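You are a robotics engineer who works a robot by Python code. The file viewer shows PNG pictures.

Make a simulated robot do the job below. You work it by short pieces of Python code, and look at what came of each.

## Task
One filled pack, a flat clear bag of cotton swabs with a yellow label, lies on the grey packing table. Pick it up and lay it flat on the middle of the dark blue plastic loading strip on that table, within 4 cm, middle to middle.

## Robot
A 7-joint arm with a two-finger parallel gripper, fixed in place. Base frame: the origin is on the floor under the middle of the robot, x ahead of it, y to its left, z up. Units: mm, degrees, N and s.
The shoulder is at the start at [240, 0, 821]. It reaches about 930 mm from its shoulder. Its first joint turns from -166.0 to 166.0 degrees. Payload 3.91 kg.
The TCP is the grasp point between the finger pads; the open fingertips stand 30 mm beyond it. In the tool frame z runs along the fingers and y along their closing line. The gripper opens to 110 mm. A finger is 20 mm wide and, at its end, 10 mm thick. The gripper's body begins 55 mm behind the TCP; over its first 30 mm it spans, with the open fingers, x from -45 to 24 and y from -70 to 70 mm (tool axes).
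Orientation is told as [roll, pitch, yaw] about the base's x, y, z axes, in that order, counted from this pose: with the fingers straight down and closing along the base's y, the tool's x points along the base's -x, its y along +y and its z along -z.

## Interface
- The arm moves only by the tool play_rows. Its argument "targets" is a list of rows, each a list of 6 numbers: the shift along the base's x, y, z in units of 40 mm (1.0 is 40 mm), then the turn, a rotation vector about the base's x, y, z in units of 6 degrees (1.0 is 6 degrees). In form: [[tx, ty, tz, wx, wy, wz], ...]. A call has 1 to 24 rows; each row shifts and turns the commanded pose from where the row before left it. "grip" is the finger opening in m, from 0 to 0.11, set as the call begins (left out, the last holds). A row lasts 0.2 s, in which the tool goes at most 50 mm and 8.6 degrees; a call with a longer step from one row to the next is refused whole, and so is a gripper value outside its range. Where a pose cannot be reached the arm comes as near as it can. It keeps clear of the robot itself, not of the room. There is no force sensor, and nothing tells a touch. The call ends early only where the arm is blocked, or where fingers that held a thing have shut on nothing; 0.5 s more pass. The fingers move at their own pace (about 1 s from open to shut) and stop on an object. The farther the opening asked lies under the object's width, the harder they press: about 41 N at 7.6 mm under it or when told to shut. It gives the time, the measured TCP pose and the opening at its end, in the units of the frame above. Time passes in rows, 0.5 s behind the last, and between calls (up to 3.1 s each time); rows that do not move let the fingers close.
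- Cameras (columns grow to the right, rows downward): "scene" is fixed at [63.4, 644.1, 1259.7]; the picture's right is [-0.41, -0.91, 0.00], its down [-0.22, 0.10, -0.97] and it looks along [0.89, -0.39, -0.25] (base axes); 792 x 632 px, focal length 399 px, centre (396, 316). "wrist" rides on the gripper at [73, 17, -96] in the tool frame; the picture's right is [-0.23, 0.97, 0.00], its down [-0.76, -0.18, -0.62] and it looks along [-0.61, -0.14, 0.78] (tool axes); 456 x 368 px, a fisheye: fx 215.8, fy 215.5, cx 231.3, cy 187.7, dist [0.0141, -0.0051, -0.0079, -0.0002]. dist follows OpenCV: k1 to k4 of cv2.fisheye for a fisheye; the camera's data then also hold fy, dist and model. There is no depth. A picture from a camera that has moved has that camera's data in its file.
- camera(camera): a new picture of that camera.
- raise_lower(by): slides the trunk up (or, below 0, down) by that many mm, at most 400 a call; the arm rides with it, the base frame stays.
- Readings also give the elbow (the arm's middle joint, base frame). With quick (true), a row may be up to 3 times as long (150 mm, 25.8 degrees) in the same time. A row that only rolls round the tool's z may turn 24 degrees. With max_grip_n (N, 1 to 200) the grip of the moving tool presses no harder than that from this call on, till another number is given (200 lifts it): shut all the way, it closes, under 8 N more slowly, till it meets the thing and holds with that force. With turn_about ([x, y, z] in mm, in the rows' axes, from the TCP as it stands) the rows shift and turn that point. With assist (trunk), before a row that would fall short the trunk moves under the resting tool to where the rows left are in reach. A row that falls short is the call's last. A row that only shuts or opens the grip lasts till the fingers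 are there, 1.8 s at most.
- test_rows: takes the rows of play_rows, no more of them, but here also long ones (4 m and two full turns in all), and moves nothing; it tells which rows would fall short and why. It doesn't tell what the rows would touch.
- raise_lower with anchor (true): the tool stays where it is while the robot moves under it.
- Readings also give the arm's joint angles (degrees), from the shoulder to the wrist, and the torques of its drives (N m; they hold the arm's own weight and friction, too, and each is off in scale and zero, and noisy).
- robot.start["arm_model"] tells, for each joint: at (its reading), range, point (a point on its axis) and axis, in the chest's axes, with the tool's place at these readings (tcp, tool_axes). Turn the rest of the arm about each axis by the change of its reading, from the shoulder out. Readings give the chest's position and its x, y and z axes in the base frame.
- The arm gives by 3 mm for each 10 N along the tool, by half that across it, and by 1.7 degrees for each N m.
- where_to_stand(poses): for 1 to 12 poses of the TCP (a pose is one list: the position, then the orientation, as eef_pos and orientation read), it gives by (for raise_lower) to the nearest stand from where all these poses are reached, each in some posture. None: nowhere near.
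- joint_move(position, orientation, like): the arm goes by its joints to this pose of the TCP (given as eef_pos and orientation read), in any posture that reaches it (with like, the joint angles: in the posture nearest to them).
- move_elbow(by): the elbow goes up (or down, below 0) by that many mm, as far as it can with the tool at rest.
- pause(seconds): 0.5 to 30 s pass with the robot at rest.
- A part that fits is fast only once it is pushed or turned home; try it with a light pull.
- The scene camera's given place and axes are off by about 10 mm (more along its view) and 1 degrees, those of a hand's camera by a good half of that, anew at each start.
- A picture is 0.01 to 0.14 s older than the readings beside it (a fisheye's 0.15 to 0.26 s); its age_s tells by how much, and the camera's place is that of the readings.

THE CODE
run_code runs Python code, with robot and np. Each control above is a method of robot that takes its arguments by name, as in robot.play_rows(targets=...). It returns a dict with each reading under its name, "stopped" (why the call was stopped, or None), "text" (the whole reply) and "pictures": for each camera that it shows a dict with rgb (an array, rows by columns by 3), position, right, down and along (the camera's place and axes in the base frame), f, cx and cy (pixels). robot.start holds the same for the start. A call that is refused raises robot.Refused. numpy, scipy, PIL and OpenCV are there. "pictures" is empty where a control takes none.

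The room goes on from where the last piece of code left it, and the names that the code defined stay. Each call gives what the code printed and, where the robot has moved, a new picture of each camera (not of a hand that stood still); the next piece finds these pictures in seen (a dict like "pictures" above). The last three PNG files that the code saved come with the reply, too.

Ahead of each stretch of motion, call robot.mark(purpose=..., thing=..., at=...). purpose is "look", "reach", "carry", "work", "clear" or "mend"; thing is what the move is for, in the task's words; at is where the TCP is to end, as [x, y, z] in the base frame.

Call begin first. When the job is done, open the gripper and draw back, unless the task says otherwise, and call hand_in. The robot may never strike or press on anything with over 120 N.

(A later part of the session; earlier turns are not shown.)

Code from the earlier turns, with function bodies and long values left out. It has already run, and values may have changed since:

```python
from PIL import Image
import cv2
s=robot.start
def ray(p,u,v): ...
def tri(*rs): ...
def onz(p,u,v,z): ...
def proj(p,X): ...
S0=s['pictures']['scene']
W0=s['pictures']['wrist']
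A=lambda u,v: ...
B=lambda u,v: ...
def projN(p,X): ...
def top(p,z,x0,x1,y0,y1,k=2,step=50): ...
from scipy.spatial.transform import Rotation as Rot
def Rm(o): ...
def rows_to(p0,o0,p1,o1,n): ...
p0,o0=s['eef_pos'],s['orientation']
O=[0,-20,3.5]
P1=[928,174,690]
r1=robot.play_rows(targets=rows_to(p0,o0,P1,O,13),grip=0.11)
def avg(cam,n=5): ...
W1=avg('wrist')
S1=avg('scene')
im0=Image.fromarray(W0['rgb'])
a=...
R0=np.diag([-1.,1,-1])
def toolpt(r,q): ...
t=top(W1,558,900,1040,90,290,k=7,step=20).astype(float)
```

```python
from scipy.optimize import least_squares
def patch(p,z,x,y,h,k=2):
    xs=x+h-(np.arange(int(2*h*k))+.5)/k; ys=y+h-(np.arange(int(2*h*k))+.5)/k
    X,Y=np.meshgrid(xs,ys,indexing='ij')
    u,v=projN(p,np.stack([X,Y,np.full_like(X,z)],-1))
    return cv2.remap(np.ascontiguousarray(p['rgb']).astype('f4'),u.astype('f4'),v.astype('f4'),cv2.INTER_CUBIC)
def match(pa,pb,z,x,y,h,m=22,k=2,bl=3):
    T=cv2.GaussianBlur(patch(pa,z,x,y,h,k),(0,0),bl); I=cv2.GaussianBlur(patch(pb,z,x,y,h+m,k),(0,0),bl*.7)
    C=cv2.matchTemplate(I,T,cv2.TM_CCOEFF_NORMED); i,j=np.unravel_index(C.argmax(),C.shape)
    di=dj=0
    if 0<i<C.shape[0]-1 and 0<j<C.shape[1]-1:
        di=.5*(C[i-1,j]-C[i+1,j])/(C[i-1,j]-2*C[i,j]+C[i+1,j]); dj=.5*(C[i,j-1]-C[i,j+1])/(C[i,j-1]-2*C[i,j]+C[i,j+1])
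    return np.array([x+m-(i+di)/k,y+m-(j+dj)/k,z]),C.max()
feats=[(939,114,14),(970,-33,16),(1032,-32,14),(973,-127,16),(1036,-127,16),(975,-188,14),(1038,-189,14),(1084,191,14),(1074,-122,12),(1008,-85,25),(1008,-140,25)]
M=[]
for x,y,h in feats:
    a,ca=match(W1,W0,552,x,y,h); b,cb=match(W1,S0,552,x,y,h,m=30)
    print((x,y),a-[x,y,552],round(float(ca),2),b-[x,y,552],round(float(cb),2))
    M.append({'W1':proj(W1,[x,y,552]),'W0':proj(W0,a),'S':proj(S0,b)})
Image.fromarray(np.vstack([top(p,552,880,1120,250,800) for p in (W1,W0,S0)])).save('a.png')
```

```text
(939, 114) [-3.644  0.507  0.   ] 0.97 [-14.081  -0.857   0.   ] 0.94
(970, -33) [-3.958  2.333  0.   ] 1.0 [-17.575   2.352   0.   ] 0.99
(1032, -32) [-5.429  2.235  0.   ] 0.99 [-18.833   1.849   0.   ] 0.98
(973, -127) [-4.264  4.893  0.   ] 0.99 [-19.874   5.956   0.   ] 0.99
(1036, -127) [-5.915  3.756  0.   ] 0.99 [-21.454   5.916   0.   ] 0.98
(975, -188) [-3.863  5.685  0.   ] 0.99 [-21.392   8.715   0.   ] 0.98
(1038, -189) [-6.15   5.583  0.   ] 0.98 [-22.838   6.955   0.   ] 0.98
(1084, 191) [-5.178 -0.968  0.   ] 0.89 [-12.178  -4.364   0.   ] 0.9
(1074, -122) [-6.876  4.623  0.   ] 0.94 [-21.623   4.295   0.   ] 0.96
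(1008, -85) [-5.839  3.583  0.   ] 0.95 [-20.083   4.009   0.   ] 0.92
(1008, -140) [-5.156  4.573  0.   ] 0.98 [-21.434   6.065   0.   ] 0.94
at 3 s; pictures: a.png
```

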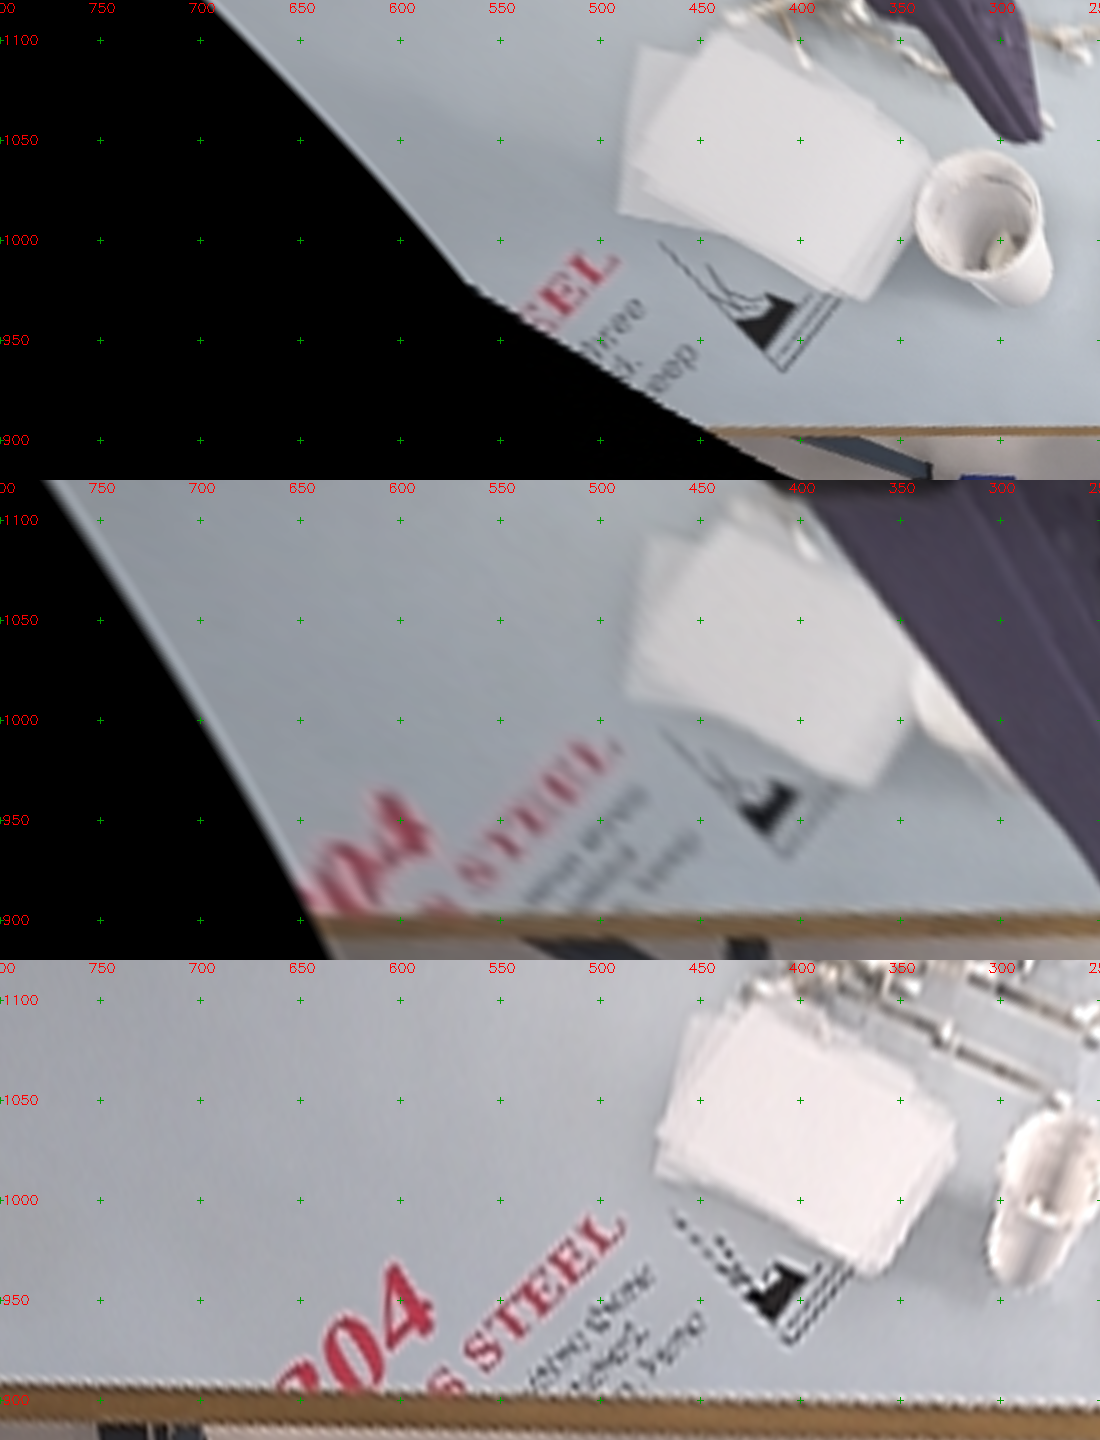

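```python
for x,y,h in [(956,415,14),(982,508,14)]:
    a,ca=match(W1,W0,552,x,y,h,m=12); b,cb=match(W1,S0,552,x,y,h,m=12)
    print((x,y),a-[x,y,552],round(float(ca),2),b-[x,y,552],round(float(cb),2))
    M.append({'W1':proj(W1,[x,y,552]),'W0':proj(W0,a),'S':proj(S0,b)}); feats.append((x,y,h))
dz=[0,1,1,1,1,1,1,0,0,1,1,0,0]
def corr(p,e):
    Bm=np.stack([p['right'],p['down'],p['along']],1)
    q=dict(p);q['position']=p['position']+Bm@e[:3]
    B2=Bm@Rot.from_rotvec(e[3:],degrees=True).as_matrix()
    q['right'],q['down'],q['along']=B2.T;return q
FW=[((10,-55,30),(148.0,171.6)),((-10,-55,30),(158.9,190.8)),((10,55,30),(309.75,137.6)),((-10,55,30),(310.4,162.0))]
FS=[(s,(10,55,30),(542,427.5)),(s,(10,65,30),(538.5,428)),(s,(-10,65,30),(532.6,424)),(s,(10,-55,30),(579.4,418.1)),(s,(-10,-55,30),(573.3,414.4)),(s,(10,-65,30),(582.3,417.3)),(r1,(10,55,30),(409.4,445.4)),(r1,(10,65,30),(406.5,446.2)),(r1,(10,-55,30),(444.75,436))]
Ws={'W0':W0,'W1':W1}
def cams(x):
    C={k:corr(corr(p,x[:6]),x[13+6*i:19+6*i]) for i,(k,p) in enumerate(Ws.items())};C['S']=corr(S0,x[6:12]);return C
def res(x):
    C=cams(x);n=13+6*len(Ws);r=[x[:3]/5,x[3:6]/.5,x[6:9]/10,x[9:12]/1,x[13:n]/np.tile([.4,.4,.4,.08,.08,.08],len(Ws))]
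    for i,m in enumerate(M):
        X=[x[n+2*i],x[n+1+2*i],x[12]+dz[i]]
        for k,uv in m.items(): r.append((proj(C[k],X)-uv)/.35)
    for q,uv in FW: r.append((proj(corr(W0,x[:6]),toolpt(s,q))-uv)/1.)
    for rr,q,uv in FS: r.append((proj(C['S'],toolpt(rr,q))-uv)/.7)
    return np.concatenate(r)
def fit():
    x0=np.r_[np.zeros(12),552,np.zeros(6*len(Ws)),np.array(feats)[:,:2].ravel()]
    f=least_squares(res,x0);sd=np.sqrt(np.diag(np.linalg.inv(f.jac.T@f.jac)))
    print('wrist',f.x[:6],'scene',f.x[6:12],'z',f.x[12],'+-',sd[12],'rms',np.sqrt(np.mean(f.fun**2)));return f
f=fit();C=cams(f.x);ZT=f.x[12]
print(f.fun[-26:])
A=lambda u,v:(385+u/20,440+v/20)
B=lambda u,v:(160+u/10-.5,50+v/10-.5)
for n,a,b in [('barcode',(468,543),(992,543)),('green near',(730,570),(678,447)),('green far',(565,405),(770,748)),('label c near',(505,640),(1045,360)),('label c far',(350,470),(1098,678)),('seal far',(772,288),(445,902)),('seal near',(1058,572),(207,415))]:
    print(n,*tri(ray(C['S'],*A(*a)),ray(C['W1'],*B(*b))))
Image.fromarray(np.vstack([top(C['W1'],ZT,870,1130,-280,380),top(C['S'],ZT,870,1130,-280,380)])).save('b.png')
Image.fromarray(S1['rgb']).crop((385,440,455,490)).resize((1400,1000),Image.LANCZOS).save('a.png')
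```

```text
(956, 415) [-3.535 -1.044  0.   ] 0.98 [-5.944 -4.535  0.   ] 0.97
(982, 508) [-3.865 -1.505  0.   ] 0.91 [-3.487 -4.397  0.   ] 0.91
wrist [ 1.788 -6.981  2.531 -0.415  0.004  0.265] scene [-6.604  2.064 -4.429  0.128 -0.433 -0.67 ] z 545.47876926294 +- 1.0305964191663946 rms 0.403623084285553
[ 0.126 -0.996  0.829  1.165 -0.414 -0.845 -0.093  0.849  0.437 -0.091
  0.358  0.489 -0.428  0.072  0.024 -0.176 -1.121 -0.433  0.456 -0.2
  1.055  0.473  0.545  0.645 -0.652  0.113]
barcode [973.044 210.874 555.136] [0.3, 0.3]
green near [952.987 179.205 555.545] [0.2, 0.2]
green far [999.011 182.724 554.253] [0.3, 0.3]
label c near [947.773 217.393 557.906] [0.2, 0.2]
label c far [992.077 221.242 558.087] [0.0, 0.0]
seal far [1017.427  138.567  551.667] [0.4, 0.4]
seal near [939.922 132.461 550.916] [0.1, 0.1]
at 3 s; pictures: b.png, a.png
```

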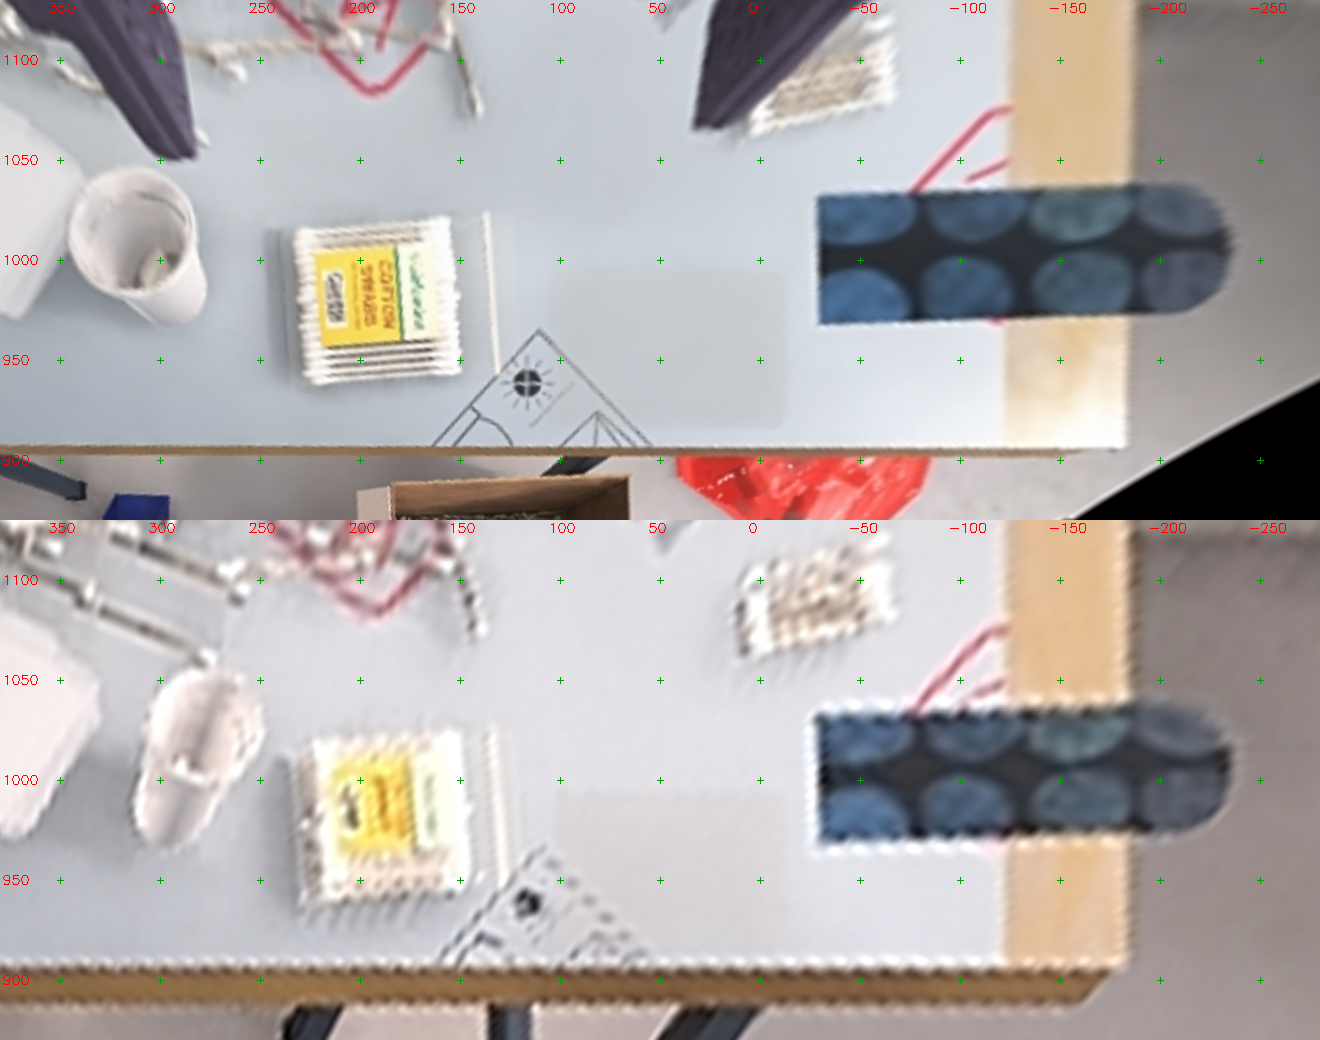

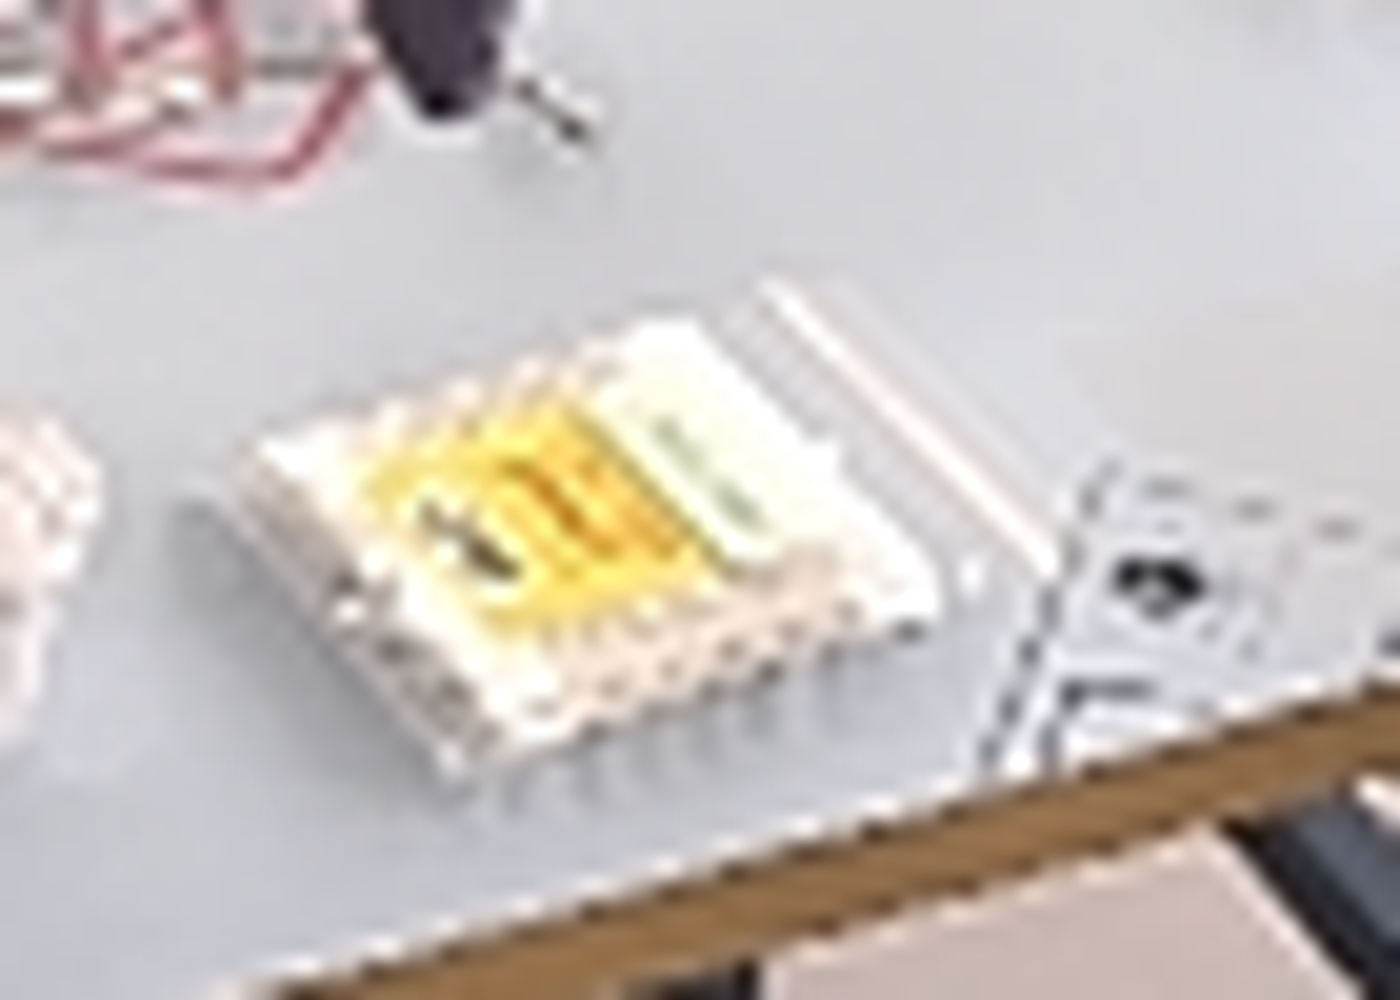

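```python
t=top(C['W1'],551,910,1040,100,260,k=8,step=20).astype(float)
Image.fromarray(np.clip((t-120)*2.2,0,255).astype('u1')).save('c.png')
def pose_for(xy,zlow,psi,phi,th=0):
    # xy: middle between the pads' lowest corners; zlow: their height
    R=Rot.from_euler('z',psi,degrees=True)*Rot.from_euler('x',-th,degrees=True)*Rot.from_euler('y',-phi,degrees=True)
    p=np.r_[xy,zlow]-R.as_matrix()@R0@np.array([10,0,30.])
    return p,R.as_euler('xyz',degrees=True)
def wd(p,o):
    w=p+Rm(o).as_matrix()@R0@np.array([0,0,-205.]);return round(float(np.linalg.norm(w-[240,0,821])),1)
for al,phi in [(8,45),(11,45),(14,45),(14,40),(17,40),(17,35),(20,40),(20,35),(20,30)]:
    g,o=pose_for([974.5,186],547,94.5-al,phi); pre=g+[-6,-18,38]
    r=rows_to(P1,O,pre,o,1)+rows_to(pre,o,g,o,1)
    print(al,phi,g,wd(g,o),robot.test_rows(targets=r)['text'])
```

```text
8 45 [973.637 171.884 575.284] 732.3 would fall short: row 2 (row 2: the arm is stretched; short by 32.0 mm and 0.0 degrees; no clear posture reaches the last pose from here; it does with the tool turned by [-1.0, -21.0, -21.0] degrees about the base axes; with assist the robot looks for a place from which the rows are in reach)
11 45 [972.899 171.949 575.284] 724.1 every row is in reach
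14 45 [972.166 172.052 575.284] 716.0 every row is in reach
14 40 [972.582 174.536 576.409] 717.6 every row is in reach
17 40 [971.984 174.652 576.409] 710.4 every row is in reach
17 35 [972.549 177.198 577.31 ] 713.9 every row is in reach
20 40 [971.394 174.8   576.409] 703.3 every row is in reach
20 35 [972.091 177.312 577.31 ] 707.7 every row is in reach
20 30 [972.806 179.891 577.981] 713.1 every row is in reach
at 3 s; pictures: scene, wrist, c.png
```

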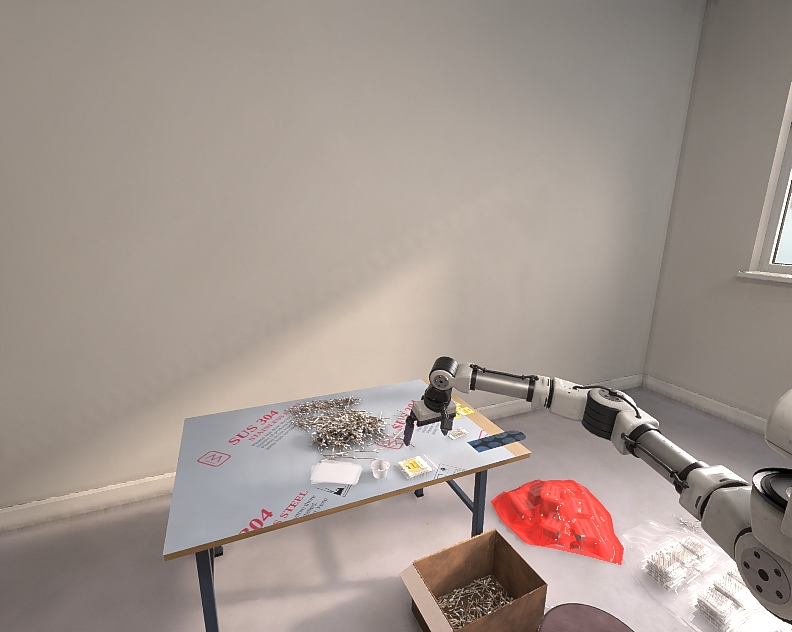

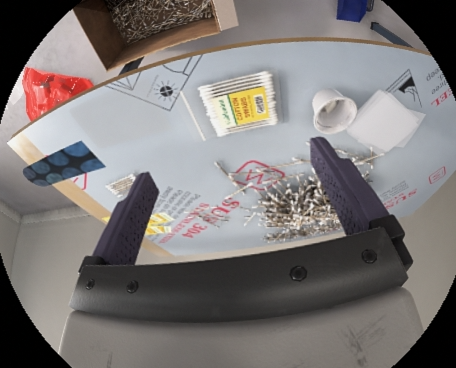

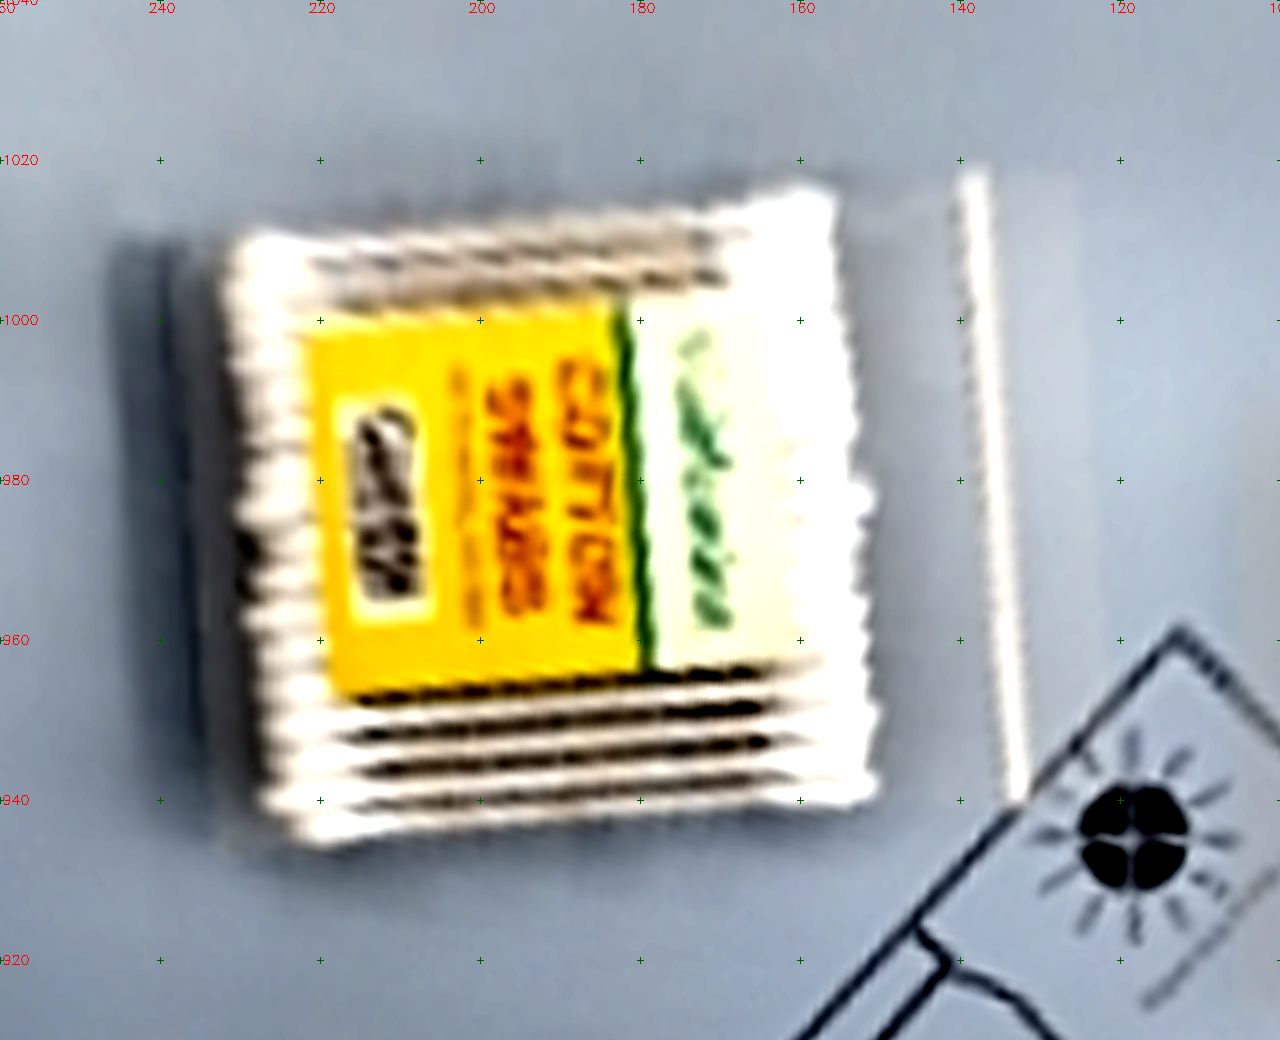

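```python
G,OG=pose_for([971,186],547,77.5,40); P2=G+[-3,-14,34]
rows=rows_to(P1,O,P2,OG,15)
robot.mark(purpose='reach',thing='filled pack of cotton swabs',at=[round(float(v)) for v in G])
r2=robot.play_rows(targets=rows)
print(P2,OG);print(r2['text'])
W2=avg('wrist');S2=avg('scene')
Image.fromarray(W2['rgb']).resize((1368,1104),Image.BICUBIC).save('a.png')
Image.fromarray(S2['rgb']).crop((360,385,500,495)).resize((1260,990),Image.BICUBIC).save('b.png')
Image.fromarray(top(corr(W2,f.x[:6]),551,880,1080,100,340,k=5,step=20)).save('c.png')
```

```text
[965.484 160.652 610.409] [  0.  -40.   77.5]
time_s: 6.5
eef_pos: [966.0, 160.7, 609.9]
orientation: [-0.2, -40.2, 77.7]
grip_width: 110.1
joint angles: [16.6, 78.4, -70.9, 40.7, 102.3, -71.5, -60.9]
joint torques: [0.99, 28.42, 5.33, 3.2, 0.38, 0.29, 0.14]
elbow: [588.2, -69.6, 761.0]
joints allow a turn about the tool's z of: [230.0, -110.0]
trunk travel left (down, up): [-336.0, 347.0]
chest position: [140.0, 0.2, 819.6]
chest axes: [[1.0, 0.0, 0.0], [0.0, 1.0, 0.0], [0.0, 0.0, 1.0]]
at 6 s; pictures: scene, wrist, a.png, b.png, c.png
```

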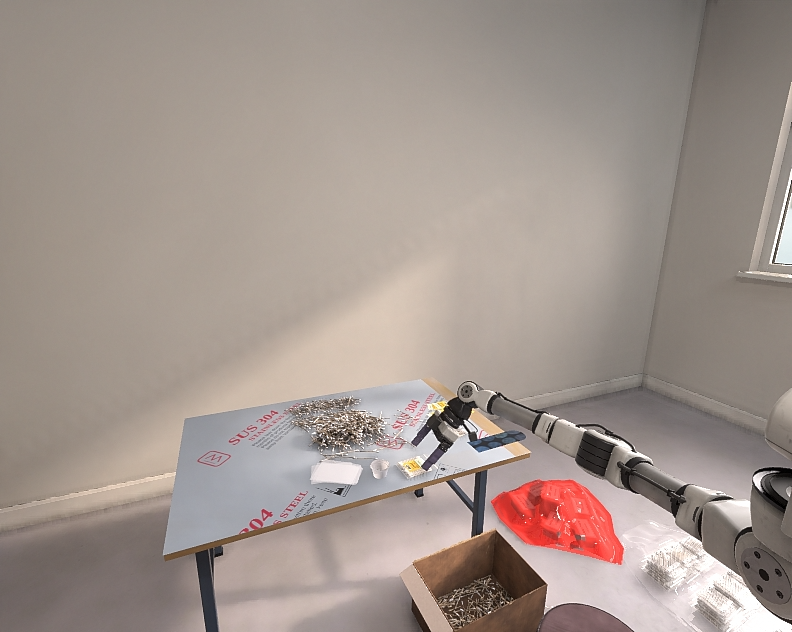

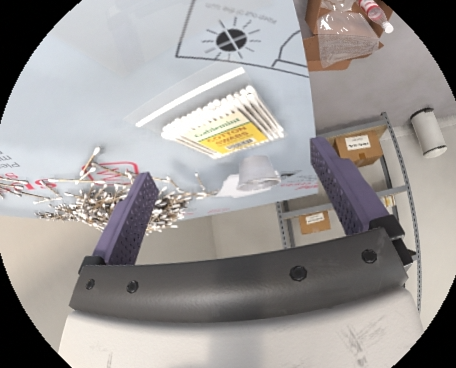

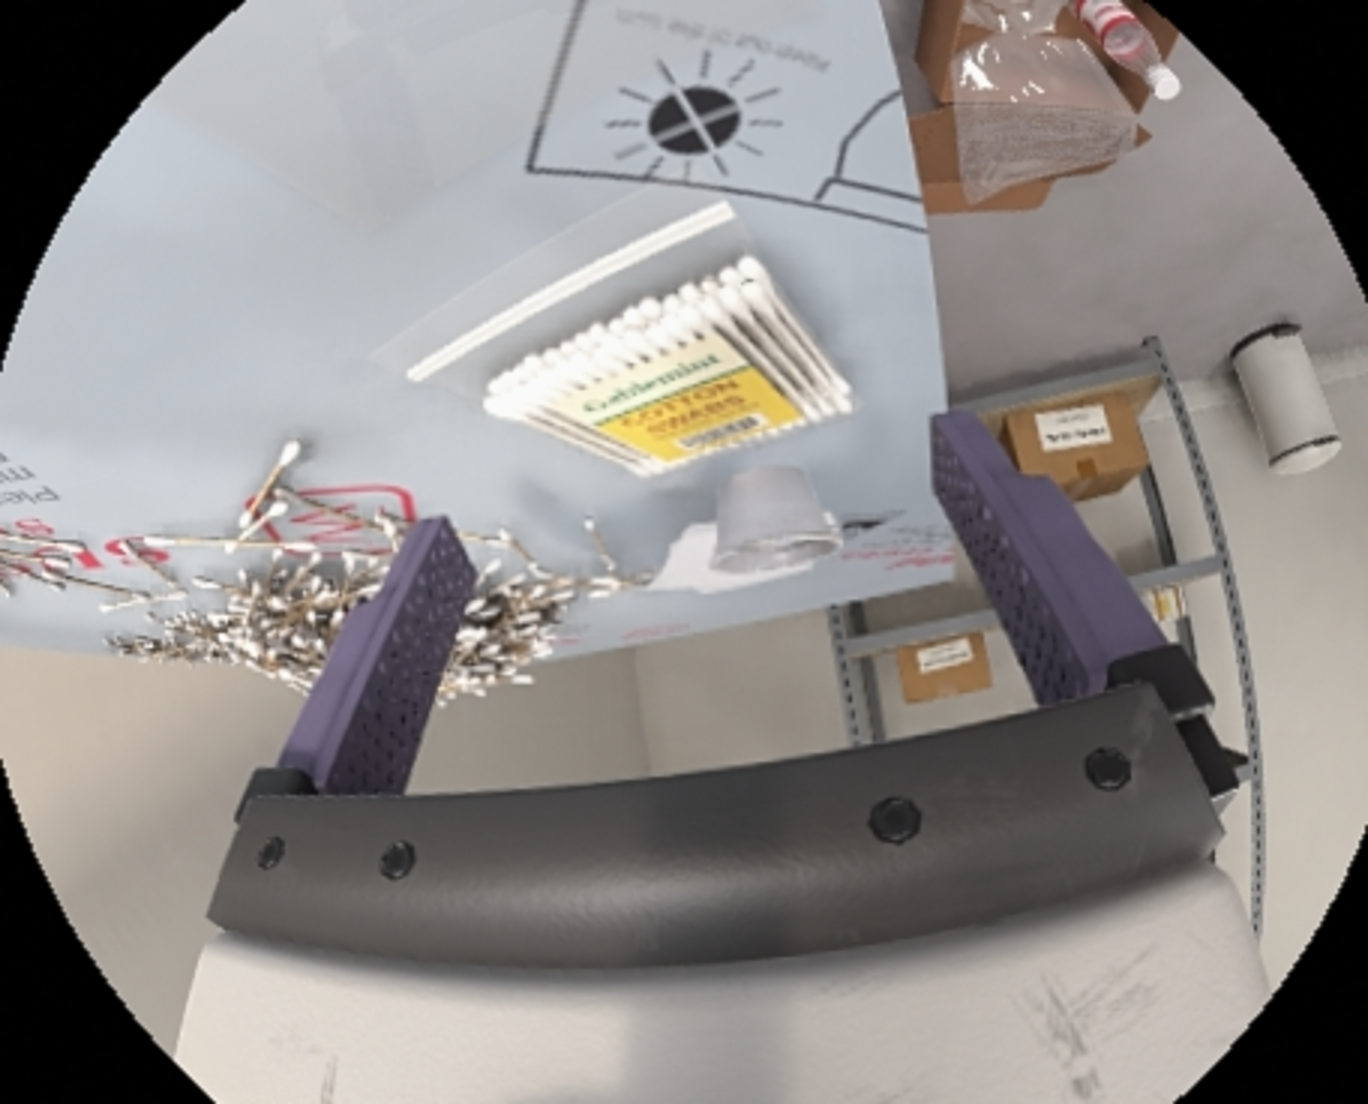

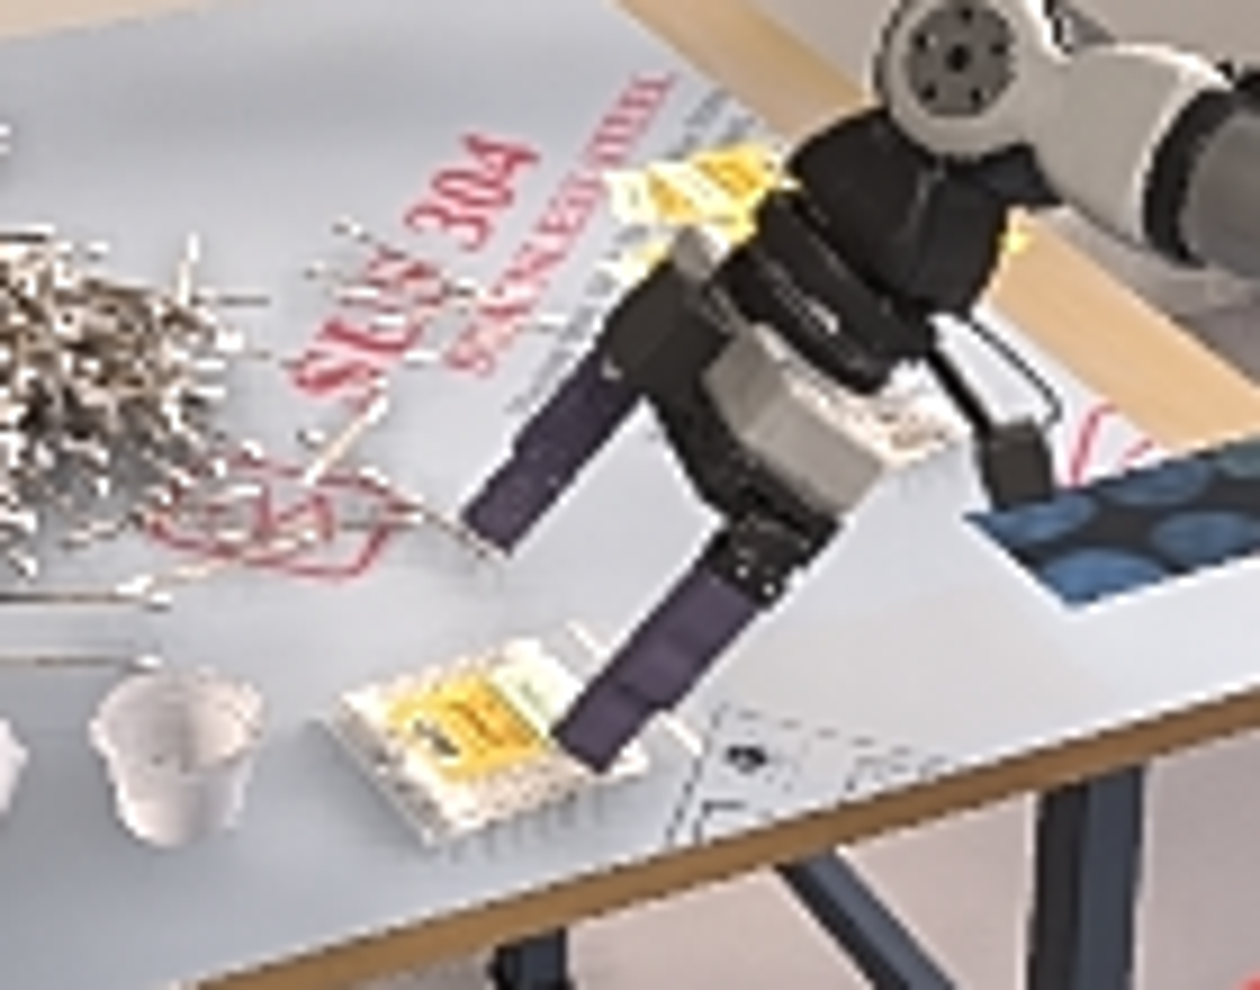

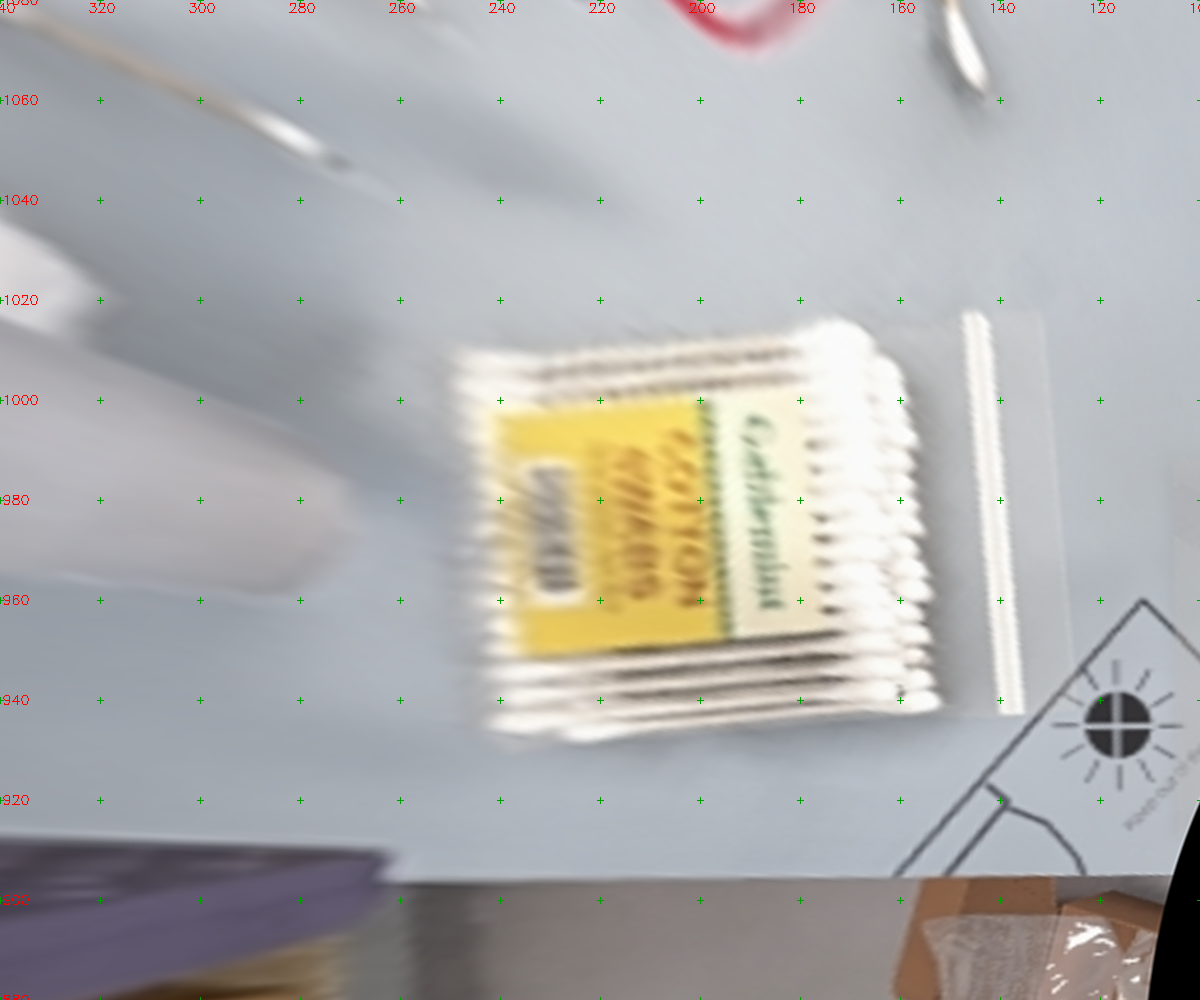

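```python
C=cams(f.x);W2c=corr(W2,f.x[:6])
Ws['W2']=W2
for x,y,h in [(939,116.5,9),(963,110.5,7),(923,143,9),(1084,194,9)]:
    a,ca=match(C['W1'],W2c,ZT,x,y,h,m=12,k=4,bl=3)
    print((x,y),a-[x,y,ZT],round(float(ca),2))
    M.append({'W1':proj(C['W1'],[x,y,ZT]),'W2':proj(W2c,a)}); feats.append((x,y,h)); dz.append(0)
FS+= [(r2,(10,-55,30),(360+508/9,385+556/9)),(r2,(-10,-55,30),(360+468/9,385+527/9)),(r2,(10,65,30),(360+601/9,385+775/9))]
f=fit();C=cams(f.x);ZT=f.x[12];print(f.x[13:31])
D=lambda u,v:(u/3-.5,v/3-.5)
for n,b,d in [('barcode',(992,543),(722,431)),('green near',(678,447),(748,367)),('green far',(770,748),(592,427)),('label c near',(1045,360),(805,421)),('seal far',(445,905),(411,378)),('seal near',(207,413),(731,207))]:
    print(n,*tri(ray(C['W2'],*D(*d)),ray(C['W1'],*B(*b))))
Image.fromarray(np.hstack([top(C[k],ZT,890,1110,80,260,k=4,step=20) for k in('W1','W2')])).save('c.png')
Image.fromarray(W2['rgb']).crop((110,50,300,170)).resize((1520,960),Image.BICUBIC).save('a.png')
```

```text
(939, 116.5) [-2.394  4.581  0.   ] 0.97
(963, 110.5) [-1.776  4.851  0.   ] 0.9
(923, 143) [-2.924  4.79   0.   ] 0.97
(1084, 194) [-0.526  8.725  0.   ] 0.95
wrist [ 1.718 -6.216  0.173 -0.179  0.003  0.19 ] scene [-6.894  3.044 -2.421  0.132 -0.393 -0.751] z 547.8345039121525 +- 0.5664363653769157 rms 0.5082818859099076
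[ 0.193  0.239  0.104 -0.105  0.037 -0.034  0.061 -0.193 -0.471  0.083
  0.023  0.006 -0.305 -0.163 -0.101  0.031 -0.074  0.032]
barcode [968.229 210.854 558.143] [0.3, 0.3]
green near [949.89  179.747 558.039] [0.1, 0.1]
green far [993.306 183.063 558.418] [0.0, 0.0]
label c near [945.61  217.935 558.816] [0.1, 0.1]
seal far [1013.448  139.065  554.215] [0.0, 0.0]
seal near [936.45 133.06 553.07] [0.2, 0.2]
at 6 s; pictures: c.png, a.png
```

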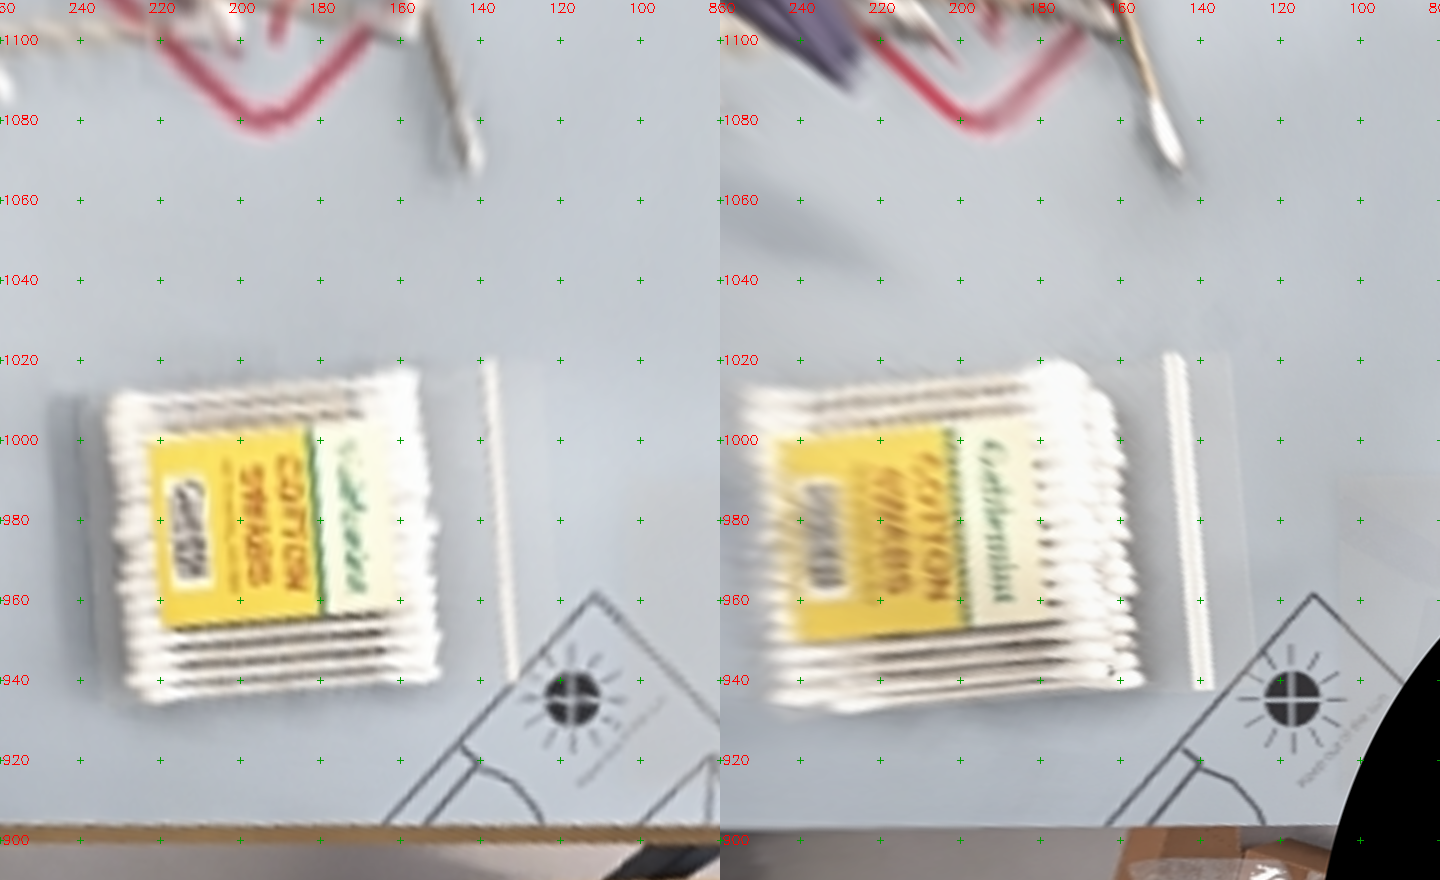

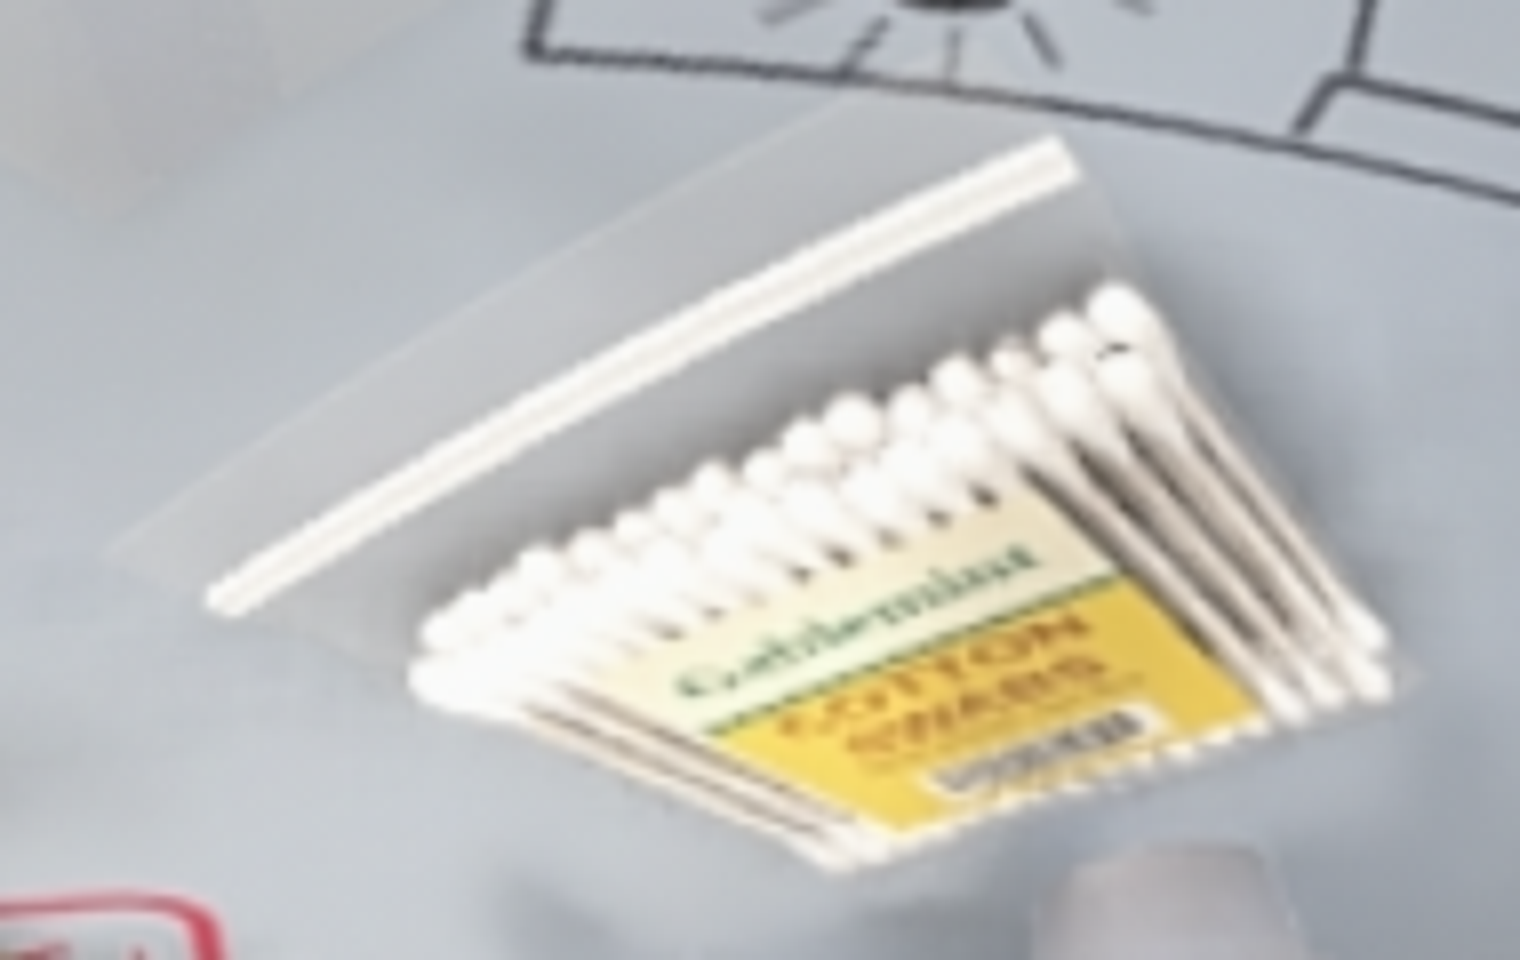

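```python
G,OG2=pose_for([963.3,185.5],549.1,83.5,40)
rows=rows_to(P2,OG,G,OG2,6)
tt=robot.test_rows(targets=rows)['text'];print(wd(G,OG2),tt)
if 'every row' in tt:
    robot.mark(purpose='reach',thing='filled pack of cotton swabs',at=[round(float(v)) for v in G])
    r3=robot.play_rows(targets=rows)
    print(G,OG2);print(r3['text'])
    print(toolpt(r3,(10,55,30)),toolpt(r3,(10,-55,30)))
    W3=avg('wrist');S3=avg('scene')
    Image.fromarray(W3['rgb']).crop((90,70,370,250)).resize((1400,900),Image.BICUBIC).save('a.png')
    Image.fromarray(S3['rgb']).crop((360,385,500,495)).resize((1260,990),Image.BICUBIC).save('b.png')
```

```text
713.5 every row is in reach
[961.984 173.952 578.509] [  0.  -40.   83.5]
time_s: 7.9
eef_pos: [961.6, 174.8, 579.2]
orientation: [-0.1, -40.3, 83.4]
grip_width: 109.5
joint angles: [10.9, 77.4, -69.0, 30.5, 103.5, -74.2, -71.6]
joint torques: [-0.17, 27.12, 3.92, 3.41, 0.49, -0.08, 0.01]
elbow: [595.8, -31.8, 752.0]
joints allow a turn about the tool's z of: [240.0, -100.0]
trunk travel left (down, up): [-336.0, 347.0]
chest position: [139.9, 0.1, 819.7]
chest axes: [[1.0, -0.0001, 0.0002], [0.0001, 1.0, 0.0001], [-0.0002, -0.0001, 1.0]]
[908.377 192.876 549.779] [1017.634  180.11   549.925]
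at 8 s; pictures: scene, wrist, a.png, b.png
```

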